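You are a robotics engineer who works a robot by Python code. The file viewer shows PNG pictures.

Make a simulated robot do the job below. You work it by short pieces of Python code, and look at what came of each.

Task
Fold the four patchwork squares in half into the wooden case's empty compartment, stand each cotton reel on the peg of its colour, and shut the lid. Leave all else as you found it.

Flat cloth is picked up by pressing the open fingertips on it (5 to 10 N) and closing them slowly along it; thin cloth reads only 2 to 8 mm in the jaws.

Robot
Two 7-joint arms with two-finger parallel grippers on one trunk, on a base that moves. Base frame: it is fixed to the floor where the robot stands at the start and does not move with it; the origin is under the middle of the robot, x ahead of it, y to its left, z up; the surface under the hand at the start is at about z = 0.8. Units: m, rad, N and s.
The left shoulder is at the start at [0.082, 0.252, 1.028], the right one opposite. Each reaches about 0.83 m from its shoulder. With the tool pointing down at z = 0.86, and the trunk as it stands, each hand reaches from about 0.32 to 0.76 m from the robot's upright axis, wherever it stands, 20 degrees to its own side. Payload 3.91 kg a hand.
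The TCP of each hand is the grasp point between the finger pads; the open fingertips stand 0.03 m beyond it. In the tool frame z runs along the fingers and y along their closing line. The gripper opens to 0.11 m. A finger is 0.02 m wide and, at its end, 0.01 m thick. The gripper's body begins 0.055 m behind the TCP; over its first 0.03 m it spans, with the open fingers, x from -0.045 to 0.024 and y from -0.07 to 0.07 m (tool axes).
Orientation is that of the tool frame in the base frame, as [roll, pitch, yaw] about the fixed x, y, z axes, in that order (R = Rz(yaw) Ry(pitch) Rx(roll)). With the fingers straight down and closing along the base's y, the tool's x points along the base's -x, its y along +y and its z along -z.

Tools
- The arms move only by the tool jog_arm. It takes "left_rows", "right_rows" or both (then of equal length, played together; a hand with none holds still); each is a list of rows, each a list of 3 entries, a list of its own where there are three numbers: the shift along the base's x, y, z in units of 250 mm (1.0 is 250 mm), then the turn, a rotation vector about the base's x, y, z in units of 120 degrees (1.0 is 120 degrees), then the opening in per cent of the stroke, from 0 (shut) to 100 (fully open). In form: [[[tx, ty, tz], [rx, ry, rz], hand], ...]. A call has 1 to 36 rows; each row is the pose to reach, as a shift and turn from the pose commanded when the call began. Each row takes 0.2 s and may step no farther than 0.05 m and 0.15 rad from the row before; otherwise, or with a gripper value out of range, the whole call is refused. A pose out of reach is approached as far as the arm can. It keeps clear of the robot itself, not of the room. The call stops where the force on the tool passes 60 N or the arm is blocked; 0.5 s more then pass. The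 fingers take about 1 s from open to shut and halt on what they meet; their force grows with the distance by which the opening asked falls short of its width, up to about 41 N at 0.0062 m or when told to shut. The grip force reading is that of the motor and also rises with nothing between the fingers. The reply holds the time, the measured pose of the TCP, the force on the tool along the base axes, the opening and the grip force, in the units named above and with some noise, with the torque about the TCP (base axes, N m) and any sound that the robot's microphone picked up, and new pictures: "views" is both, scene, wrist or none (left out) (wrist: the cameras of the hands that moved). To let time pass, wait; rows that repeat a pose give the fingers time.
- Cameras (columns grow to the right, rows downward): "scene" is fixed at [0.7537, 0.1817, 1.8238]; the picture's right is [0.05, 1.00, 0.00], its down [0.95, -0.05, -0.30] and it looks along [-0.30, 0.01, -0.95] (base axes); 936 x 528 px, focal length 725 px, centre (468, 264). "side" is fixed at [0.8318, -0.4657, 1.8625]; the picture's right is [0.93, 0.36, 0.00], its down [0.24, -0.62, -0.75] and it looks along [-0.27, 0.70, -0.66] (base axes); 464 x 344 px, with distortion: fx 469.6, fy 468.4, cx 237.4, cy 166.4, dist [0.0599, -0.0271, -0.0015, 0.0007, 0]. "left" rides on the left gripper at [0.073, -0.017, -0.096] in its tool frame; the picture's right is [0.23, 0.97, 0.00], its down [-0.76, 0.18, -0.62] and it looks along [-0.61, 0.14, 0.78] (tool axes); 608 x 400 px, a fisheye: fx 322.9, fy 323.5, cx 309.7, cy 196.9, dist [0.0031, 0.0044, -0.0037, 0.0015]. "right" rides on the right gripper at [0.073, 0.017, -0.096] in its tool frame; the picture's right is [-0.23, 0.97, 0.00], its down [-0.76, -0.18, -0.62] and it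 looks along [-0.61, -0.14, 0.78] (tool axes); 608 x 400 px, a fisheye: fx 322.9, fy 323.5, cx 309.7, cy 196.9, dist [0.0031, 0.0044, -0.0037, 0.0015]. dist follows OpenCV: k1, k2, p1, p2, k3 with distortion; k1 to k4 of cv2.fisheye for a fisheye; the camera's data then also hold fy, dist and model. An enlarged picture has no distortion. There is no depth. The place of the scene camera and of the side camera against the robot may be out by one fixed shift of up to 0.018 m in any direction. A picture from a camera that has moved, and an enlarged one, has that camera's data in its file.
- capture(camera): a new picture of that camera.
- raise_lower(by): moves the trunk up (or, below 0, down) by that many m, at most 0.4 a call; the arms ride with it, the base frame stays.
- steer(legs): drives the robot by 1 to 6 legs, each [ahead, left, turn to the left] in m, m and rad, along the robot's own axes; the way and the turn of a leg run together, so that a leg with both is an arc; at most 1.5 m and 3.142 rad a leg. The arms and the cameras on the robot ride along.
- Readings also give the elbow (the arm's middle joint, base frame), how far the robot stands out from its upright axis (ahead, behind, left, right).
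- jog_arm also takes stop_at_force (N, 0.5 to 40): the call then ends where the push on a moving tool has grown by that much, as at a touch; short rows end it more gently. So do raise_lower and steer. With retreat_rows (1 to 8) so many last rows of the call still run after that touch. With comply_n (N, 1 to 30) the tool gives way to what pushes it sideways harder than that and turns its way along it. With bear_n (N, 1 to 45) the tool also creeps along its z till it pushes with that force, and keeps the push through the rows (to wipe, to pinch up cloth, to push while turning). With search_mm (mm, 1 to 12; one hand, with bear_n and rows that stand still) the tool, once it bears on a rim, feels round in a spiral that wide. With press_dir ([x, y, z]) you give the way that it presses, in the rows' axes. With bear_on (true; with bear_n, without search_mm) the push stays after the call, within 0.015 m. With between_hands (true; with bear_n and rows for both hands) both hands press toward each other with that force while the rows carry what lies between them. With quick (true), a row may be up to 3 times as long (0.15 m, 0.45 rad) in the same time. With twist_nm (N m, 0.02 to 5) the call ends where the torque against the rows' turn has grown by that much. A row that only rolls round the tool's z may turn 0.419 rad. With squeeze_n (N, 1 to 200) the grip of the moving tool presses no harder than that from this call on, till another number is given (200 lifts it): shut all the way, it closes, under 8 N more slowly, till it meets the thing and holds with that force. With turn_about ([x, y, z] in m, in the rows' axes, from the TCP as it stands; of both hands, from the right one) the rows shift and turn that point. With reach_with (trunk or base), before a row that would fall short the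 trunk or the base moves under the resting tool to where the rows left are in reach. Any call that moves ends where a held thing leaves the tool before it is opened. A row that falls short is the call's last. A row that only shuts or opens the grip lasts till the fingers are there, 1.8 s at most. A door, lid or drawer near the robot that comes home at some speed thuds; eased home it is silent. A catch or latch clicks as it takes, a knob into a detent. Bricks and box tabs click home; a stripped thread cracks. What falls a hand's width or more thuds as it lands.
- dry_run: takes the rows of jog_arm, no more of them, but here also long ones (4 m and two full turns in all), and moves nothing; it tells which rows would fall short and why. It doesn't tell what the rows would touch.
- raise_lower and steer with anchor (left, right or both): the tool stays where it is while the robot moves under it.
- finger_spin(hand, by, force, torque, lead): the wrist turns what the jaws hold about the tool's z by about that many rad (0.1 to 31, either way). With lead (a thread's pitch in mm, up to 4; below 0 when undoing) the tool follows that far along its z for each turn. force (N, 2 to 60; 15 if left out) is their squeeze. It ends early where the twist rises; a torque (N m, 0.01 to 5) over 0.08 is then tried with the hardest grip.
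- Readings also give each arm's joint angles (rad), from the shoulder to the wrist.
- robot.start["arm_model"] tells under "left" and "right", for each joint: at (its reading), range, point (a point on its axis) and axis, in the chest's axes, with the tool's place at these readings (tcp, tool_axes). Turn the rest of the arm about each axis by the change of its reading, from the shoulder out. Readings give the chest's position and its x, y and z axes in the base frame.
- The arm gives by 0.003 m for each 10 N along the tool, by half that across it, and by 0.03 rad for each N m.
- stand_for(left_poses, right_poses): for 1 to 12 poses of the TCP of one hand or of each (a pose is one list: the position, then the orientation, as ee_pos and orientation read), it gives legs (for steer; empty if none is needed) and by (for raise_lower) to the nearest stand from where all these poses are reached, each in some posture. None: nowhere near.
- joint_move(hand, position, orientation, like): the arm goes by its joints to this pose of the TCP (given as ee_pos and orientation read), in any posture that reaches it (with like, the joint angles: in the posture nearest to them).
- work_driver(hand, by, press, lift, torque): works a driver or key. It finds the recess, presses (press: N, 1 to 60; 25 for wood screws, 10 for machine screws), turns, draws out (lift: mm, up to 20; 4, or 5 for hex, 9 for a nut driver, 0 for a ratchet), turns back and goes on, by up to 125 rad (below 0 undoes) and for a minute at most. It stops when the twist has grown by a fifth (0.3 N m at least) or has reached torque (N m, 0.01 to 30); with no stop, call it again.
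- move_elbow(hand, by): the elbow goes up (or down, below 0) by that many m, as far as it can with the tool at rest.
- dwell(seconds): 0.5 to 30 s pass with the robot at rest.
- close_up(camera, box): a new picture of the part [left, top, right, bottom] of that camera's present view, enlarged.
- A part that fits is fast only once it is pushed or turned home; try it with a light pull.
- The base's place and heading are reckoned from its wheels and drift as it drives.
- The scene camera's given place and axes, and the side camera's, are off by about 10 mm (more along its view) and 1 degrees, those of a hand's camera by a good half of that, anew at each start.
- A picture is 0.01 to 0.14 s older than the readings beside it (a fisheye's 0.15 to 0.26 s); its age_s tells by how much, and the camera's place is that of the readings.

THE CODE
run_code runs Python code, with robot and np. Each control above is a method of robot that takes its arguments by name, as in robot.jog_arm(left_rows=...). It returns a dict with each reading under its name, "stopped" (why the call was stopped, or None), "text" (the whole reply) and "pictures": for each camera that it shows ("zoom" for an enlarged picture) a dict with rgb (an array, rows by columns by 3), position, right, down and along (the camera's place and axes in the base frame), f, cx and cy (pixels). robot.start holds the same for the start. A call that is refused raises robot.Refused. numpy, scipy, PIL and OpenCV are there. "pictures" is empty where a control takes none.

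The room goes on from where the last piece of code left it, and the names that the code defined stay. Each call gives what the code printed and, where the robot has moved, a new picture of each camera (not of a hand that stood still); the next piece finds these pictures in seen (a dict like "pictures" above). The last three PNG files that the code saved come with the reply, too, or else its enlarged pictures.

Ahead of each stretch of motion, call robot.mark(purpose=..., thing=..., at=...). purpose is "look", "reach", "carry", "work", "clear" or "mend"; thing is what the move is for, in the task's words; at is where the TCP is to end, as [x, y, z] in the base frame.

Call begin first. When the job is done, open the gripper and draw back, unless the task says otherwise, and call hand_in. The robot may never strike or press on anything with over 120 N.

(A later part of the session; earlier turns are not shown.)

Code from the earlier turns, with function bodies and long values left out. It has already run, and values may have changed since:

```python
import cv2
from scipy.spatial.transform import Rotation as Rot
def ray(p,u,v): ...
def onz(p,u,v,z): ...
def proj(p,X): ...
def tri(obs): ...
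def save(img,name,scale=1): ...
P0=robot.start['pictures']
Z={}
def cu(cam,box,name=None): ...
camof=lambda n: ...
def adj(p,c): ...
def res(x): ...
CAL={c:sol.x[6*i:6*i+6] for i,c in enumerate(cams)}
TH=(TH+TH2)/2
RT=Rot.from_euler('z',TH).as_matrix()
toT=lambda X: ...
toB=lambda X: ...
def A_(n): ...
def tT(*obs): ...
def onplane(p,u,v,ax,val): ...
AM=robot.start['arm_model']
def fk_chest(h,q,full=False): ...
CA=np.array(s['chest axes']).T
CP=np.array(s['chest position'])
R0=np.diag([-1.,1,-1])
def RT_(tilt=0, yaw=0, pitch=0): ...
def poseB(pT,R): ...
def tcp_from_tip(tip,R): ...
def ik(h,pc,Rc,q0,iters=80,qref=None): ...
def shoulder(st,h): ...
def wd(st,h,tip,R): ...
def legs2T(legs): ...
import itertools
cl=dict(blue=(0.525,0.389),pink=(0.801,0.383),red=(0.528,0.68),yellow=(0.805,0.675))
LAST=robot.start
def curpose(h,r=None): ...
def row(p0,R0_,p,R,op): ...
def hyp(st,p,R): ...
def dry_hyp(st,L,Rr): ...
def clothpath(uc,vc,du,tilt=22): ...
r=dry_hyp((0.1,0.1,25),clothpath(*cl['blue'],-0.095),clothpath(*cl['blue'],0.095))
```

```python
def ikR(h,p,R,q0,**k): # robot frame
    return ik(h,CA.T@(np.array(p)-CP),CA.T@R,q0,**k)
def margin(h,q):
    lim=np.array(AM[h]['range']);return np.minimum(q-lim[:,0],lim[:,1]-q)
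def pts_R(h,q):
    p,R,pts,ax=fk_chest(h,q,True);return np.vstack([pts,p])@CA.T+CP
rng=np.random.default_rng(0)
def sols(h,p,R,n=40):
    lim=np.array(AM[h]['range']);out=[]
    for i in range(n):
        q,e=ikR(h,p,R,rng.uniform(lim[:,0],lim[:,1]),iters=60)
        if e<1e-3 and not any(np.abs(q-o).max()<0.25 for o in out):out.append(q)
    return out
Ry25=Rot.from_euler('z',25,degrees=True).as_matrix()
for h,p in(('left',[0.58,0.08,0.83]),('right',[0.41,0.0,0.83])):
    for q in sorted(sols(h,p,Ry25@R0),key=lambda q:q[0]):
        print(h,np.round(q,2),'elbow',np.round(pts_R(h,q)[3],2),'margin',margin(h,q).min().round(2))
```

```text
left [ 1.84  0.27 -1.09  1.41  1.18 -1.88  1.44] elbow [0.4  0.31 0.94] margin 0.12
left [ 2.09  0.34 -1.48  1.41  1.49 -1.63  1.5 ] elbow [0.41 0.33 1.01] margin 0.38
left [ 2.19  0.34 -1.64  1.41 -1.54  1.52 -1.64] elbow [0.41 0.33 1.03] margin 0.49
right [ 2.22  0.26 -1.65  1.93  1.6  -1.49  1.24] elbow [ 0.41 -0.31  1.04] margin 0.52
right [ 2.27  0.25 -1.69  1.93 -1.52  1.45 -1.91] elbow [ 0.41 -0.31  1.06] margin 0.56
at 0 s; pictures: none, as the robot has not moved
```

```python
print('wall',toT(onz(A_('scene0'),729,42,0)),toT(onz(A_('scene0'),742,60,0)),toT(onz(A_('left1'),448,433,0)),toT(onz(A_('left1'),606,540,0)))
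for x in(0.34,0.37,0.40,0.44,0.48):
    o=[]
    for y in(0.0,0.05,0.1,0.15,0.2):
        r=dry_hyp((0,0,0),None,[([x+0.02,-0.02,1.0],RT_()),([x,y,0.95],RT_()),([x,y,0.8],RT_())])
        o.append('ok' if 'fall short:' not in r['text'] else r['text'][28:75])
    print(x,o)
print(r['text'])
qn={'left':np.array([2.09,0.34,-1.48,1.41,1.49,-1.63,1.5]),'right':np.array([2.27,0.25,-1.69,1.93,-1.52,1.45,-1.91])}
for x in(0.55,0.59,0.63,0.67,0.7):
    o=[]
    for y in(-0.12,-0.08,-0.04,0,0.05,0.1,0.15):
        q,e=ikR('left',[x,y,0.83],R0,qn['left']);o.append((round(float(e),3),round(float(margin('left',q).min()),2)))
    print(x,o)
```

```text
wall [-0.0012  1.1186 -0.    ] [0.0667 1.1173 0.    ] [1.6725 1.9118 0.    ] [2.5767 3.049  0.    ]
0.34 ['ok', 'ok', 'ok', " row 2, 3 (row 2: the arm would meet the robot'", " row 2, 3 (row 2: the arm would meet the robot'"]
0.37 ['ok', 'ok', 'ok', " row 3 (row 3: the arm would meet the robot's b", " row 2, 3 (row 2: the arm would meet the robot'"]
0.4 ['ok', 'ok', 'ok', " row 2, 3 (row 2: the arm would meet the robot'", " row 2, 3 (row 2: the arm would meet the robot'"]
0.44 ['ok', 'ok', 'ok', " row 2, 3 (row 2: the arm would meet the robot'", " row 2, 3 (row 2: the arm would meet the robot'"]
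0.48 ['ok', 'ok', 'ok', " row 2, 3 (row 2: the arm would meet the robot'", " row 2, 3 (row 2: the arm would meet the robot'"]
right hand would fall short: row 2, 3 (row 2: the arm would meet the robot's body; short by 0.078 m and 0.0 rad; no clear posture reaches the last pose from here; it does with the base 0.071 m ahead and 0.071 to the left; it does with the tool turned by [0.262, 0.0, 0.0] rad about the base axes; with reach_with the robot looks for a place from which the rows are in reach)
0.55 [(0.0, 0.18), (0.0, 0.32), (0.0, 0.45), (0.0, 0.46), (0.0, 0.46), (0.0, 0.46), (0.0, 0.46)]
0.59 [(0.0, 0.05), (0.0, 0.24), (0.0, 0.38), (0.0, 0.45), (0.0, 0.45), (0.0, 0.45), (0.0, 0.45)]
0.63 [(0.046, 0.0), (0.0, 0.03), (0.0, 0.25), (0.0, 0.4), (0.0, 0.43), (0.0, 0.44), (0.0, 0.44)]
0.67 [(0.132, 0.11), (0.076, 0.11), (0.02, 0.13), (0.0, 0.18), (0.0, 0.41), (0.0, 0.42), (0.0, 0.42)]
0.7 [(0.145, 0.12), (0.094, 0.13), (0.051, 0.14), (0.029, 0.17), (0.01, 0.24), (0.0, 0.39), (0.0, 0.41)]
at 0 s; pictures: scene, side
```

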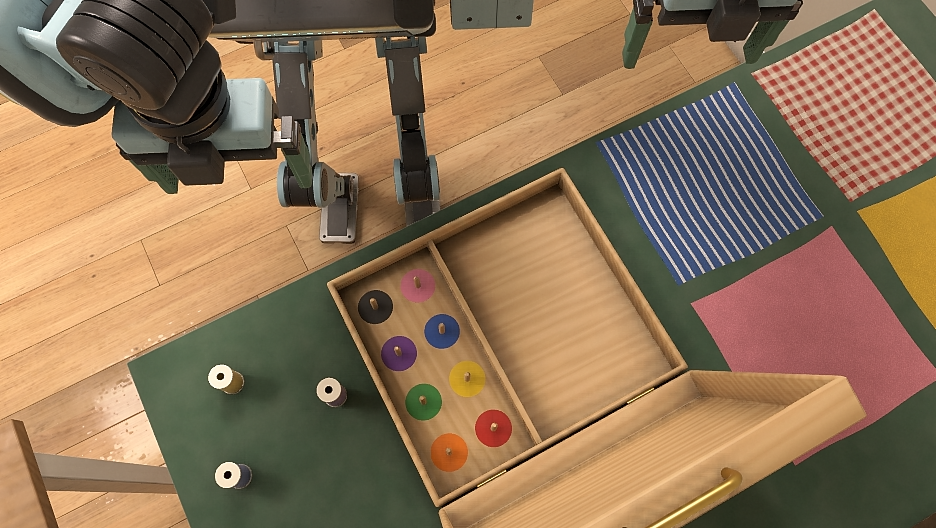

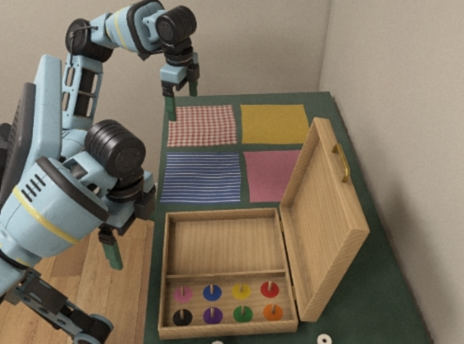

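```python
def upd(r):
    global LAST
    if 'left_ee_pos' in r or 'right_ee_pos' in r:
        LAST={**LAST,**r}
    return r
def standT():
    x,y,hd=LAST['robot x, y, heading'];return np.r_[toT([x,y,0])[:2],np.degrees(hd-TH)]
def leg_to(u,v,ps=0):
    x,y,hd=LAST['robot x, y, heading'];d=toB([u,v,0])[:2]-[x,y]
    c,s_=np.cos(hd),np.sin(hd);d=np.array([c*d[0]+s_*d[1],-s_*d[0]+c*d[1]])
    t=TH+np.radians(ps)-hd
    if abs(t)>1e-4:
        V=np.array([[np.sin(t),-(1-np.cos(t))],[1-np.cos(t),np.sin(t)]])/t;d=np.linalg.solve(V,d)
    return [float(d[0]),float(d[1]),float(t)]
def tipT(h):
    p,R=curpose(h);return toT(p+0.03*R[:,2])
def st(r=None):
    if r is not None: print('stopped:',r.get('stopped'),'| t',r.get('time'))
    print('stand',standT(),'out',LAST['stands out'],'chest',LAST['chest position'])
    for h in('left','right'):
        p,R=curpose(h)
        print(h,'tip',tipT(h),'rot',np.degrees(Rot.from_matrix(RT.T@R@R0.T).as_rotvec()).round(1),'F',toT(LAST[h+'_ft_force']).round(1),'w',LAST[h+'_grip_width'],'g',LAST[h+'_grasp_force'],'q',np.round(LAST[h+'_joint angles'],2))
robot.mark(purpose='reach',thing='blue striped patchwork square',at=list(map(float,toB([0.43,0.389,0.95]))))
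lg=leg_to(0.07,0.33);print(lg)
r=upd(robot.steer(legs=[lg]));st(r);print(r['text'])
```

```text
[-0.0001357814368604613, 0.3415416210984731, 0.42819963174263087]
stopped: None | t 3.7
stand [ 0.0715  0.3251 -0.5844] out [0.52, 0.32, 0.54, 0.32] chest [-0.0096, 0.3512, 1.0396]
left tip [0.4229 0.7433 1.1788] rot [ 0.1  0.2 -0.7] F [0.1 0.  0.1] w 0.11 g 0.0 q [ 0.77  2.41  0.26  1.61  2.47 -1.88  0.22]
right tip [0.5364 0.3114 1.1834] rot [-0.4 -0.   0. ] F [0.3 0.3 0. ] w 0.11 g 0.0 q [ 2.92  0.06 -1.52  1.02 -0.94  2.01 -2.03]
time: 3.7
left_ee_pos: [0.0753, 0.8518, 1.2088]
left_orientation: [3.14, -0.003, -2.724]
left_ft_force: [0.1, 0.1, 0.1]
left_wrist_torque: [-0.01, 0.01, 0.0]
left_grip_width: 0.11
left_grasp_force: 0.0
left_joint angles: [0.771, 2.414, 0.257, 1.611, 2.473, -1.883, 0.222]
left_elbow: [-0.2009, 0.7778, 1.2831]
right_ee_pos: [0.3581, 0.5066, 1.2134]
right_orientation: [-3.134, 0.0, -2.712]
right_ft_force: [0.2, 0.4, 0.0]
right_wrist_torque: [-0.05, 0.03, 0.0]
right_grip_width: 0.11
right_grasp_force: 0.0
right_joint angles: [2.92, 0.058, -1.525, 1.016, -0.935, 2.012, -2.028]
right_elbow: [0.326, 0.2381, 1.2571]
trunk travel left (down, up): [-0.289, 0.226]
robot x, y, heading: [-0.0703, 0.3254, 0.419]
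stands out: [0.52, 0.32, 0.54, 0.32]
chest position: [-0.0096, 0.3512, 1.0396]
chest axes: [[0.754, 0.3399, -0.5622], [-0.4109, 0.9117, 0.0001], [0.5126, 0.2309, 0.827]]
at 4 s; pictures: scene, right, left, side
```

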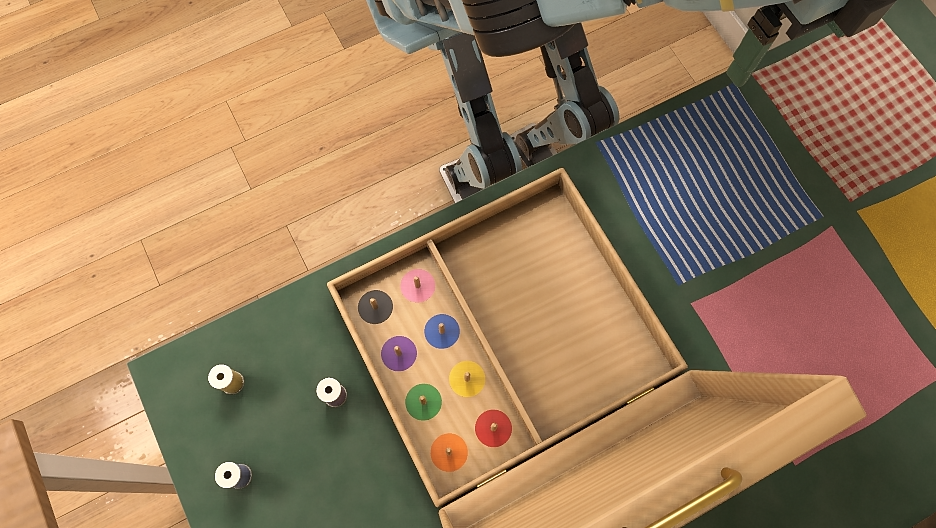

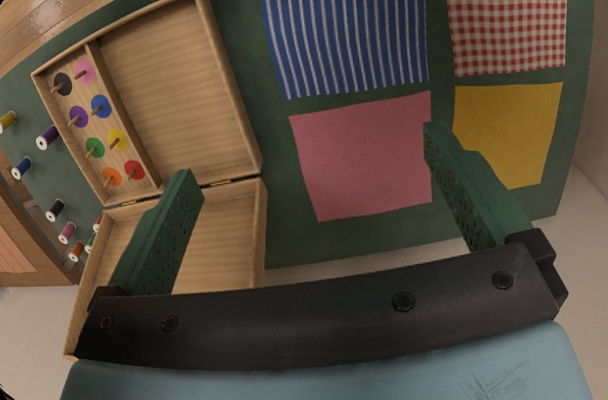

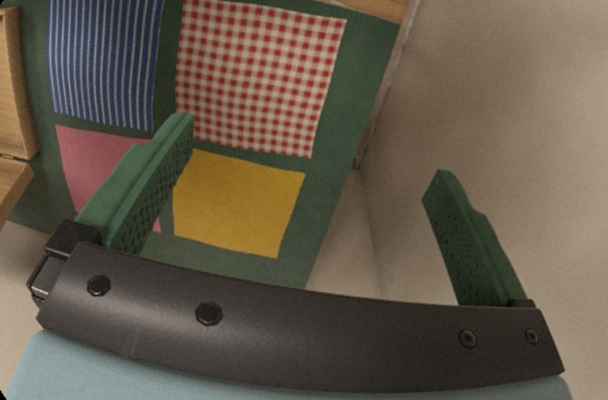

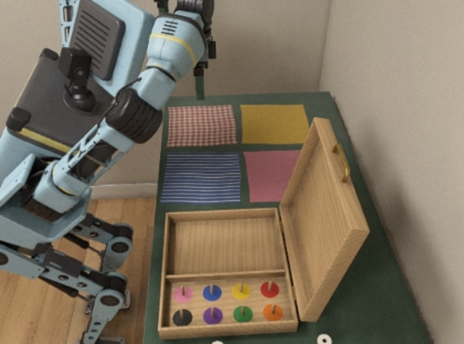

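```python
from scipy.interpolate import PchipInterpolator
from scipy.spatial.transform import Slerp
def path(h,W,step=0.04,rstep=0.11,n=None,ease=True,op0=None):
    """W: list of (tipT, R_T, opening%) -> dense samples; returns function of s and cost array"""
    p0,Rc=curpose(h)
    o0=op0 if op0 is not None else OP[h]
    P=[toT(p0+0.03*Rc[:,2])]+[np.array(w[0],float) for w in W]
    Rs=[RT.T@Rc]+[w[1] for w in W];O=[o0]+[w[2] for w in W]
    rv=np.array([Rot.from_matrix(R@Rs[0].T).as_rotvec() for R in Rs])
    return np.array(P),rv,np.array(O,float),Rs[0],p0,Rc
OP={'left':100,'right':100}
def mkrows(Ws,step=0.04,rstep=0.11,ease=True,n=None):
    D={h:path(h,W) for h,W in Ws.items()}
    seg=np.max([np.maximum(np.maximum(np.linalg.norm(np.diff(d[0],axis=0),axis=1)/step,np.linalg.norm(np.diff(d[1],axis=0),axis=1)/rstep),np.abs(np.diff(d[2]))/20) for d in D.values()],axis=0)+1e-3
    s=np.r_[0,np.cumsum(seg)]
    N=n or int(np.ceil(s[-1]+(1.5 if ease else 0)))
    while True:
        if ease and N>2:
            w=np.ones(N);w[0]=0.5;w[-1]=0.35
            if N>4:w[-2]=0.75;w[1]=0.9
        else:w=np.ones(N)
        t=np.cumsum(w)/w.sum()*s[-1];out={};ok=True
        for h,(P,rv,O,Rs0,p0,Rc) in D.items():
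            Pi=PchipInterpolator(s,P)(t);ri=PchipInterpolator(s,rv)(t);Oi=np.clip(np.interp(t,s,O),0,100);rows=[];pp,Rp=p0,Rc
            for a,b,c in zip(Pi,ri,Oi):
                R=RT@Rot.from_rotvec(b).as_matrix()@Rs0;p=toB(a)-0.03*R[:,2]
                if np.linalg.norm(p-pp)>0.0495 or np.linalg.norm(Rot.from_matrix(R@Rp.T).as_rotvec())>0.148:ok=False
                rows.append(row(p0,Rc,p,R,c));pp,Rp=p,R
            out[h+'_rows']=rows
        if ok:return out
        N+=1
def go(left=None,right=None,step=0.04,rstep=0.11,ease=True,n=None,hold=0,check=True,dry=False,**kw):
    Ws={h:W for h,W in(('left',left),('right',right)) if W}
    rows=mkrows(Ws,step,rstep,ease,n)
    for k in rows:rows[k]+=[rows[k][-1]]*hold
    if check or dry:
        t=robot.dry_run(**rows)['text']
        if dry or 'would fall short' in t:
            print('DRY',len(list(rows.values())[0]),t)
            if dry:return
            raise RuntimeError('short')
    r=upd(robot.jog_arm(**rows,**kw))
    for h,W in Ws.items():OP[h]=W[-1][2]
    return r
def mark(pu,th,pT):robot.mark(purpose=pu,thing=th,at=list(map(float,toB(pT))))
Rb_=RT_(0,-2.9)
mark('reach','blue striped patchwork square',[0.4305,0.394,0.95])
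r=go(right=[([0.4305,0.394,0.92],Rb_,48)]);st(r)
pL=poseB([0.6203,0.3846,0.95],Rb_)
mark('reach','blue striped patchwork square',[0.6203,0.3846,0.95])
try:
    r=upd(robot.joint_move(hand='left',position=pL[:3],orientation=pL[3:],like=[2.3,0.45,-1.55,1.5,1.45,-1.7,1.6]));st(r)
except robot.Refused as e:print(e)
```

```text
stopped: None | t 6.0
stand [ 0.0715  0.3254 -0.5844] out [0.45, 0.32, 0.54, 0.31] chest [-0.0099, 0.3515, 1.0399]
left tip [0.4227 0.7436 1.1788] rot [ 0.1  0.2 -0.7] F [-0.   0.2 -0.1] w 0.11 g 0.1 q [ 0.77  2.41  0.26  1.61  2.47 -1.88  0.22]
right tip [0.4299 0.3946 0.92  ] rot [-0.1 -0.1 -3.1] F [ 0.3 -0.1  0. ] w 0.052 g 0.1 q [ 2.62  0.03 -1.63  1.82 -1.14  1.43 -1.35]
stopped: None | t 11.8
stand [ 0.0715  0.3255 -0.5844] out [0.6, 0.32, 0.39, 0.31] chest [-0.0099, 0.3516, 1.0397]
left tip [0.6199 0.3854 0.9198] rot [ 0.1 -0.  -2.8] F [-0.1  0.3  0.1] w 0.11 g 0.0 q [ 2.42  0.33 -1.6   1.48  1.8  -1.65  1.11]
right tip [0.4299 0.3947 0.9202] rot [-0.1 -0.1 -3.1] F [ 0.3 -0.1 -0.1] w 0.052 g 0.0 q [ 2.63  0.03 -1.64  1.82 -1.13  1.42 -1.36]
at 12 s; pictures: scene, right, left, side
```

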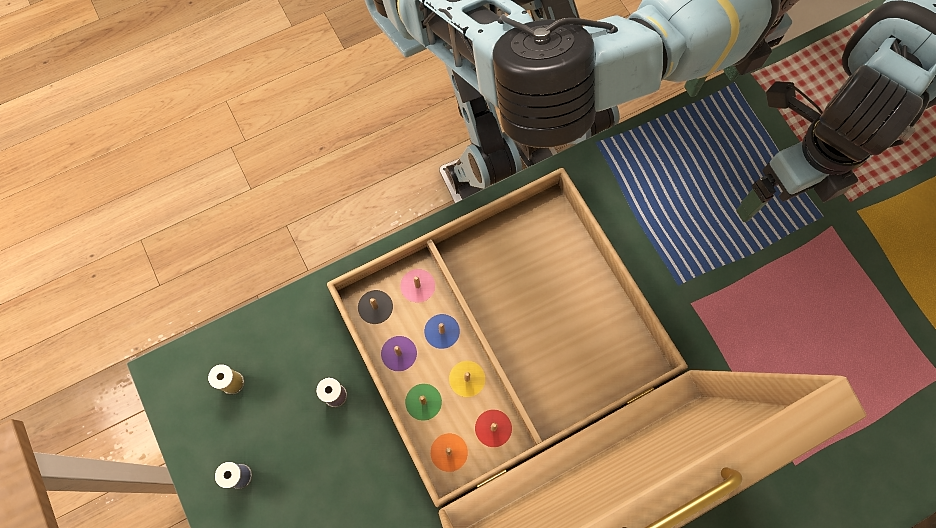

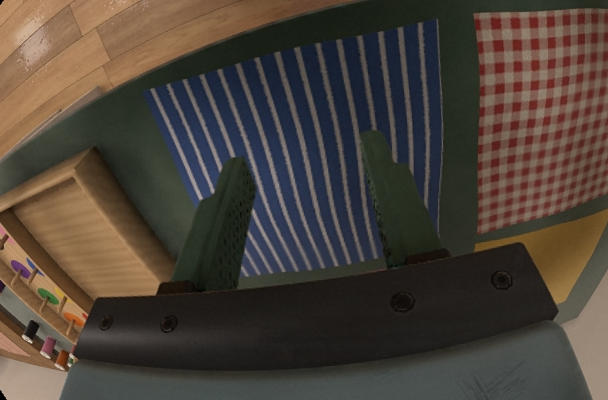

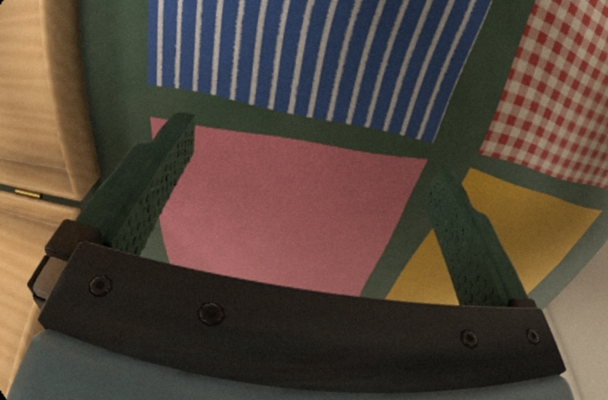

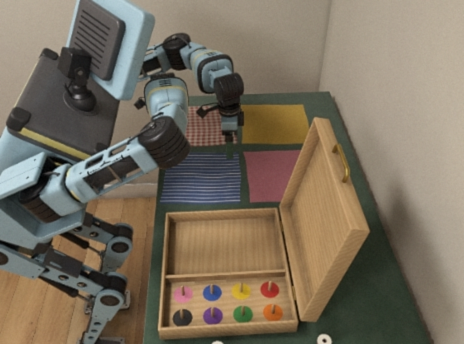

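```python
def camR(p):return np.array([p['right'],p['down'],p['along']]).T
HE={}
for c in('left','right'):
    Rc=camR(P0[c]);HE[c]=np.r_[Rc.T@CAL[c][:3],Rc.T@CAL[c][3:]]
def fix(p,cam,he=None):
    if cam in('scene','side'):return adj(p,CAL[cam])
    Rc=camR(p);c=HE[cam] if he is None else he
    return adj(p,np.r_[Rc@c[:3],Rc@c[3:]])
def ortho(p,u0,u1,v0,v1,z,res=0.0005,grid=True):
    # image: rows = u growing down, cols = v growing right (as the scene camera sees it)
    us=np.arange(u0,u1,res);vs=np.arange(v0,v1,res);U,V=np.meshgrid(us,vs,indexing='ij')
    X=np.stack([U.ravel(),V.ravel(),np.full(U.size,z)],1)@RT.T
    px=proj(p,X).astype(np.float32).reshape(len(us),len(vs),2)
    im=cv2.remap(np.ascontiguousarray(p['rgb']),px[...,0],px[...,1],cv2.INTER_LINEAR)
    if grid:im=drawgrid(im,u0,u1,v0,v1,res)
    return im
def drawgrid(im,u0,u1,v0,v1,res,g=0.05):
    im=im.copy()
    for a in np.arange(np.ceil(u0/g)*g,u1,g):
        y=int(round((a-u0)/res));cv2.line(im,(0,y),(12,y),(255,255,255),1);cv2.putText(im,'%.2f'%a,(14,y+4),0,0.4,(255,255,255),1)
        for b in np.arange(np.ceil(v0/g)*g,v1,g):cv2.drawMarker(im,(int(round((b-v0)/res)),y),(0,255,255),cv2.MARKER_CROSS,5,1)
    for b in np.arange(np.ceil(v0/g)*g,v1,g):
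        x=int(round((b-v0)/res));cv2.line(im,(x,0),(x,10),(255,255,255),1);cv2.putText(im,'%.2f'%b,(x-14,22),0,0.4,(255,255,255),1)
    return im
def bright(im,g=1.5):return np.clip(im.astype(float)*g,0,255).astype(np.uint8)
S1=dict(seen)
box=(0.36,0.72,0.22,0.60)
ims=[bright(ortho(fix(S1[c],c),*box,0.803,0.0007)) for c in('right','left')]+[ortho(fix(P0['scene'],'scene'),*box,0.803,0.0007)]
save(np.hstack(ims),'o.png')
cu('right',[130,0,470,300],'right3');cu('left',[130,0,520,200],'left3')
save(Z['right3']['rgb'],'a.png');save(Z['left3']['rgb'],'b.png')
```

```text
at 12 s; pictures: o.png, a.png, b.png
```

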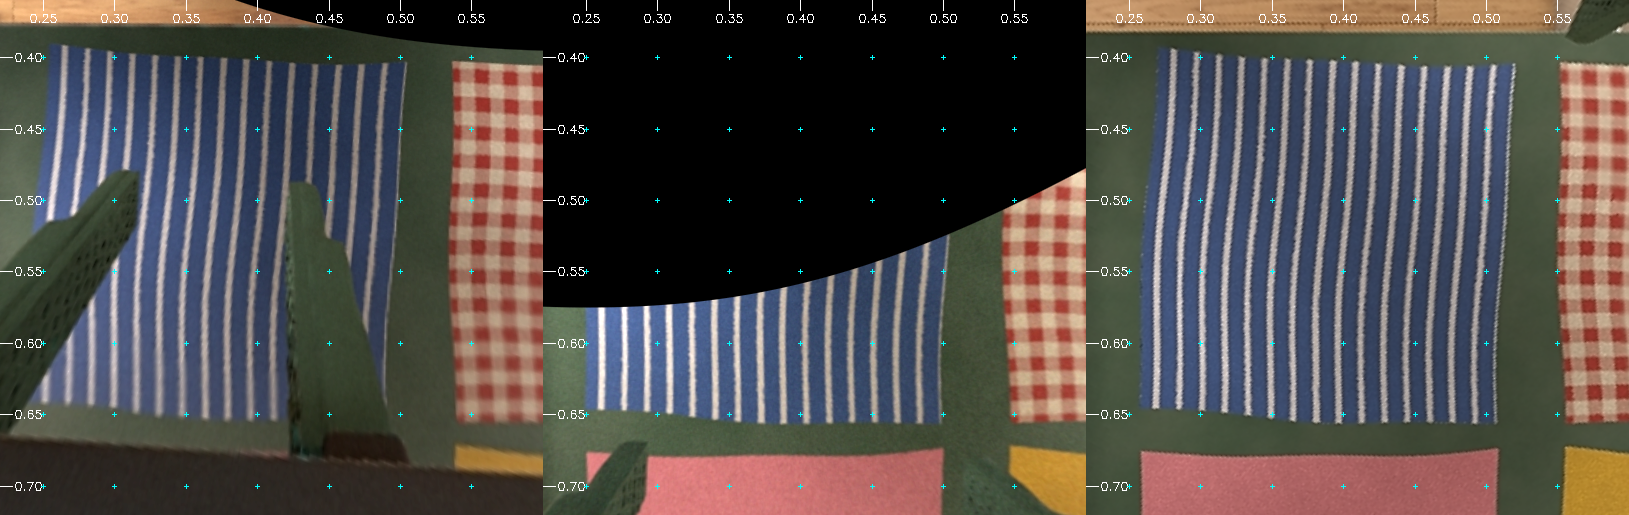

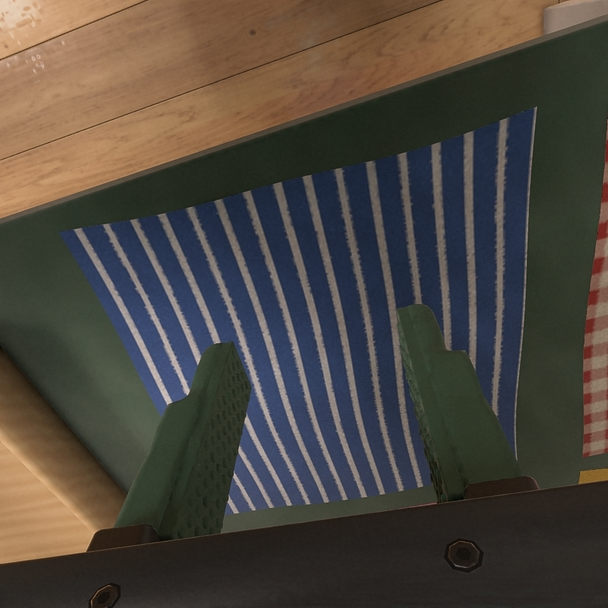

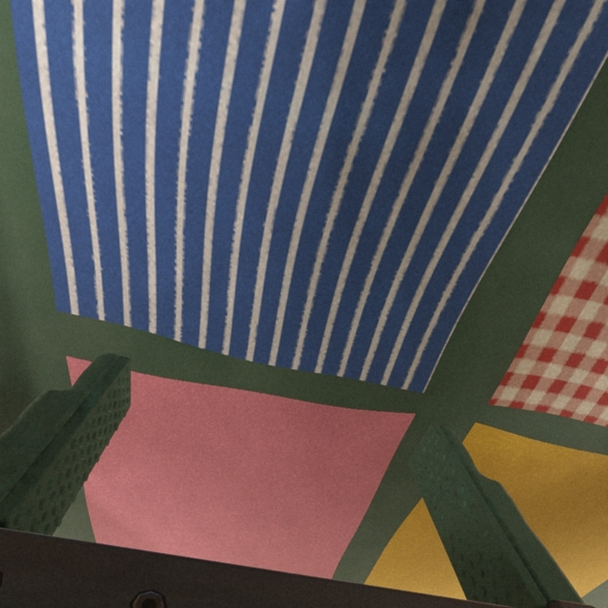

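```python
def toolpts(h,pts,r=None):
    p,R=curpose(h,r);return np.array(pts)@R.T+p
def fingerpts(w):return [[x,sg*w/2,0.03] for sg in(-1,1) for x in(0.01,-0.01)]
out=[]
for h,bx in(('right',[205,110,405,210]),('left',[150,90,480,230])):
    p=cu(h,bx,h+'4');im=bright(p['rgb'],1.8).copy();im=cv2.resize(im,None,fx=2,fy=2,interpolation=cv2.INTER_CUBIC)
    F=toolpts(h,fingerpts(LAST[h+'_grip_width']))
    for q,col in((p,(255,0,0)),(fix(p,h),(255,255,0))):
        print(h,proj(q,F).round(1).tolist())
        for a in proj(q,F):cv2.circle(im,(int(a[0]*2+.5),int(a[1]*2+.5)),2,col,-1)
    save(im,h+'_f.png');print(im.shape)
print(HE)
```

```text
right [[149.2, 263.3], [189.9, 366.9], [487.9, 191.4], [502.7, 306.1]]
right [[155.1, 272.7], [193.3, 371.6], [477.0, 203.7], [491.8, 312.3]]
(1216, 1216, 3)
left [[90.8, 223.6], [91.5, 291.5], [491.8, 308.5], [461.7, 363.3]]
left [[91.4, 217.6], [91.6, 287.5], [502.7, 310.3], [470.5, 366.4]]
(1216, 1216, 3)
{'left': array([-0.    ,  0.0001,  0.004 ,  0.0022, -0.0074, -0.0138]), 'right': array([-0.0012,  0.0013, -0.007 ,  0.0101,  0.0092,  0.0045])}
at 12 s; pictures: right_f.png, left_f.png
```

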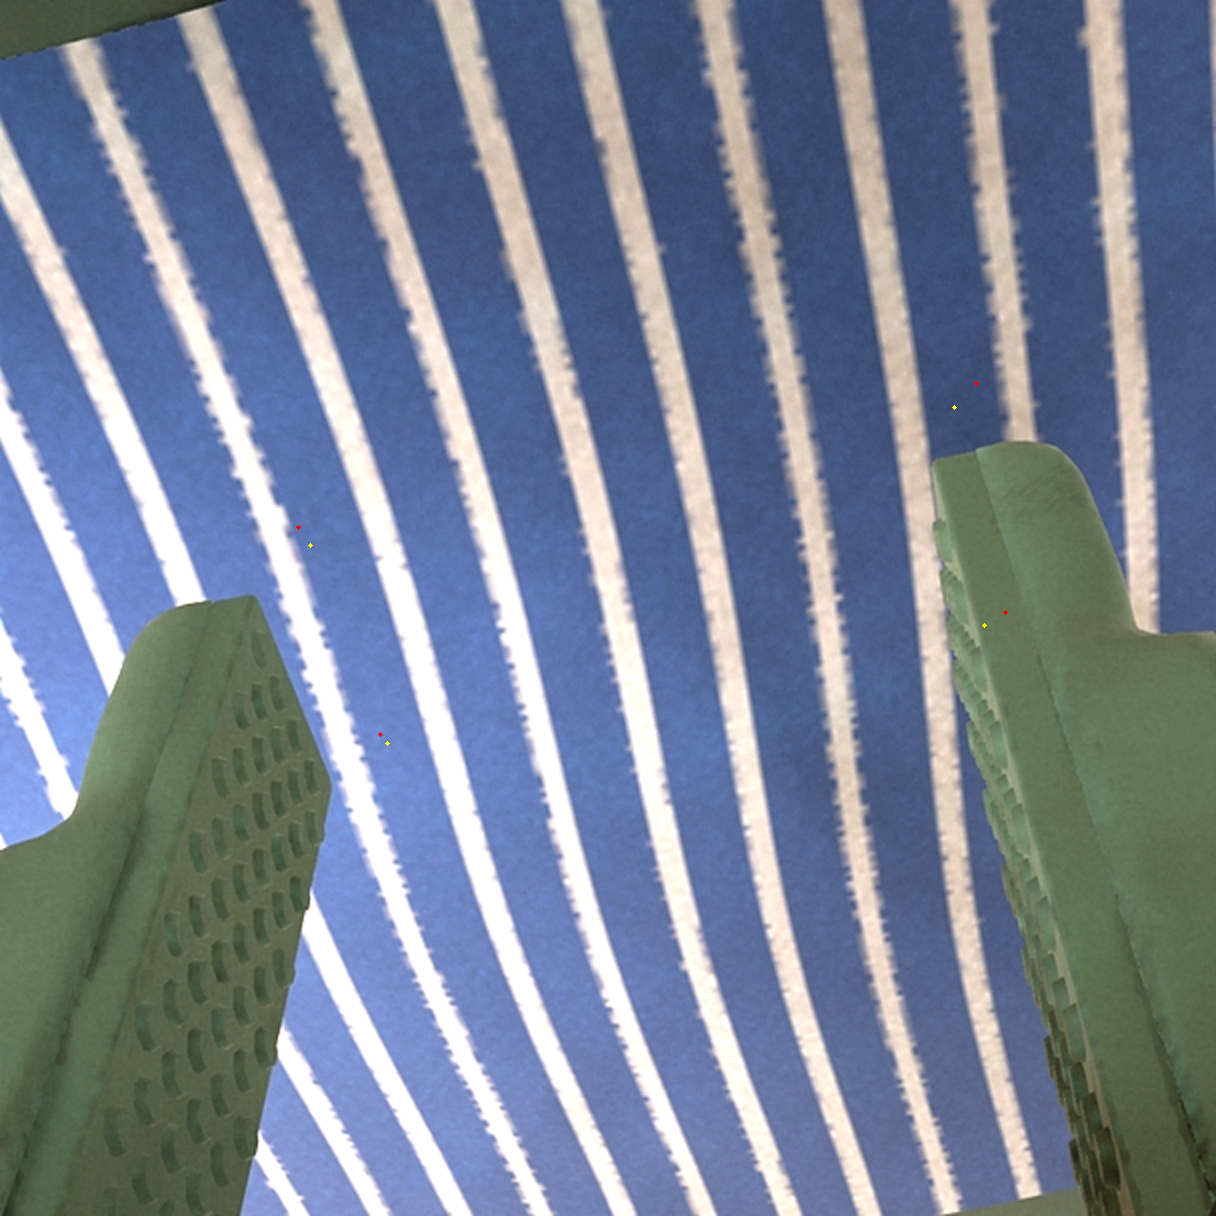

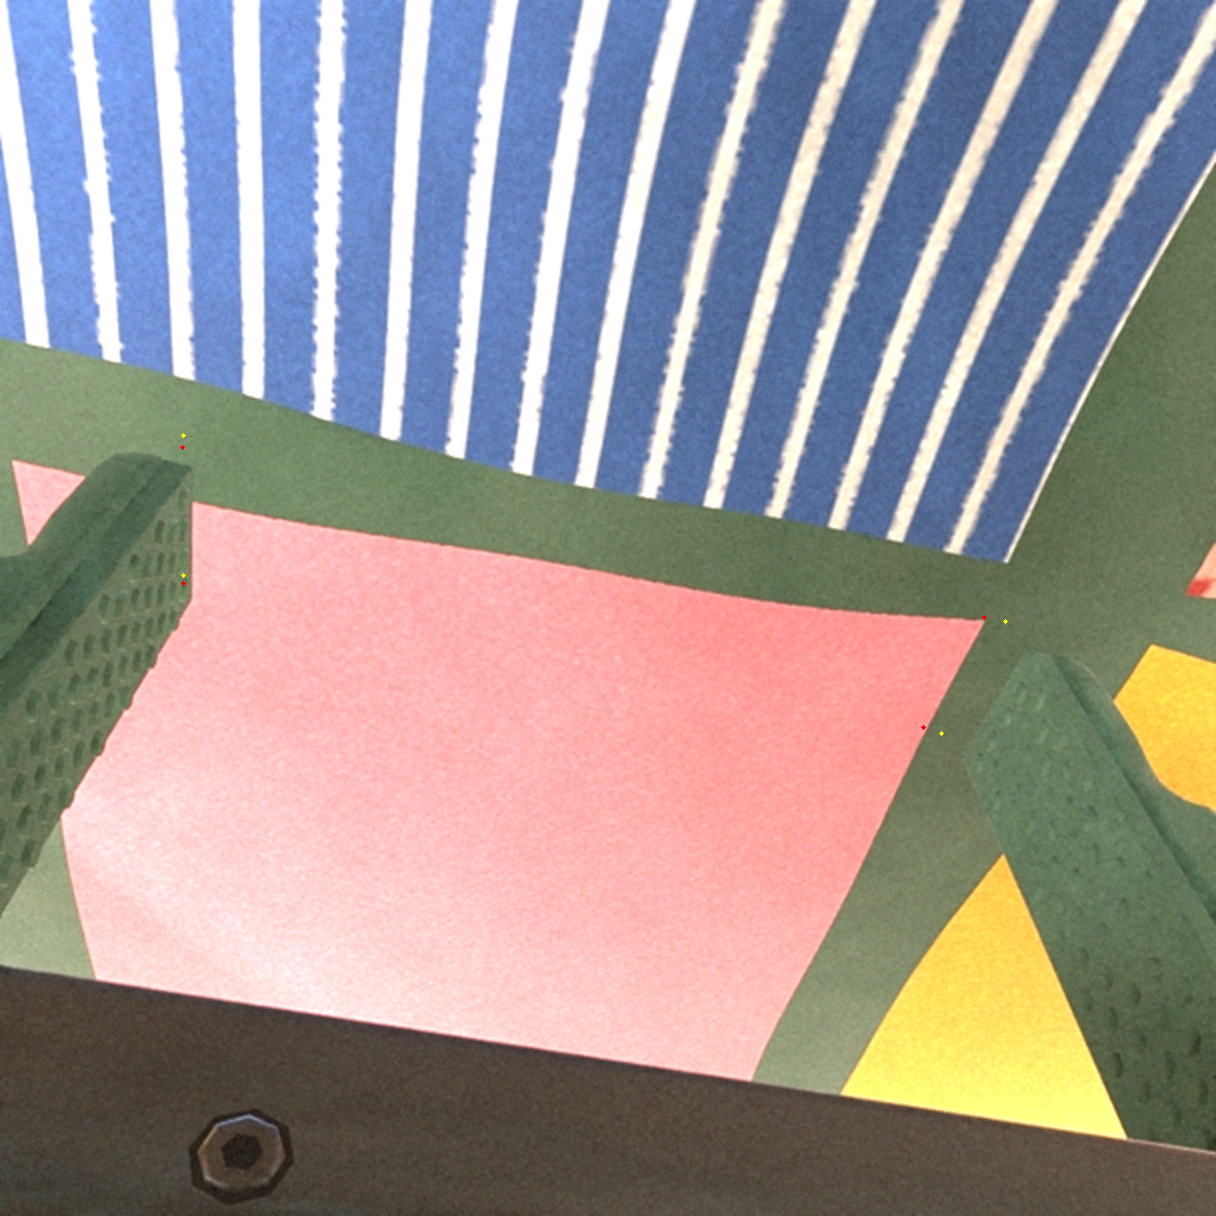

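```python
cu('right',[70,240,560,360],'right5');cu('left',[60,250,570,370],'left5');cu('right',[420,0,608,270],'right6')
save(bright(Z['right5']['rgb'],2.5),'a.png',2);save(bright(Z['left5']['rgb'],2.5),'b.png',2);save(bright(Z['right6']['rgb'],1.5),'c.png',1.5)
ST1=dict(LAST)
```

```text
at 12 s; pictures: a.png, b.png, c.png
```

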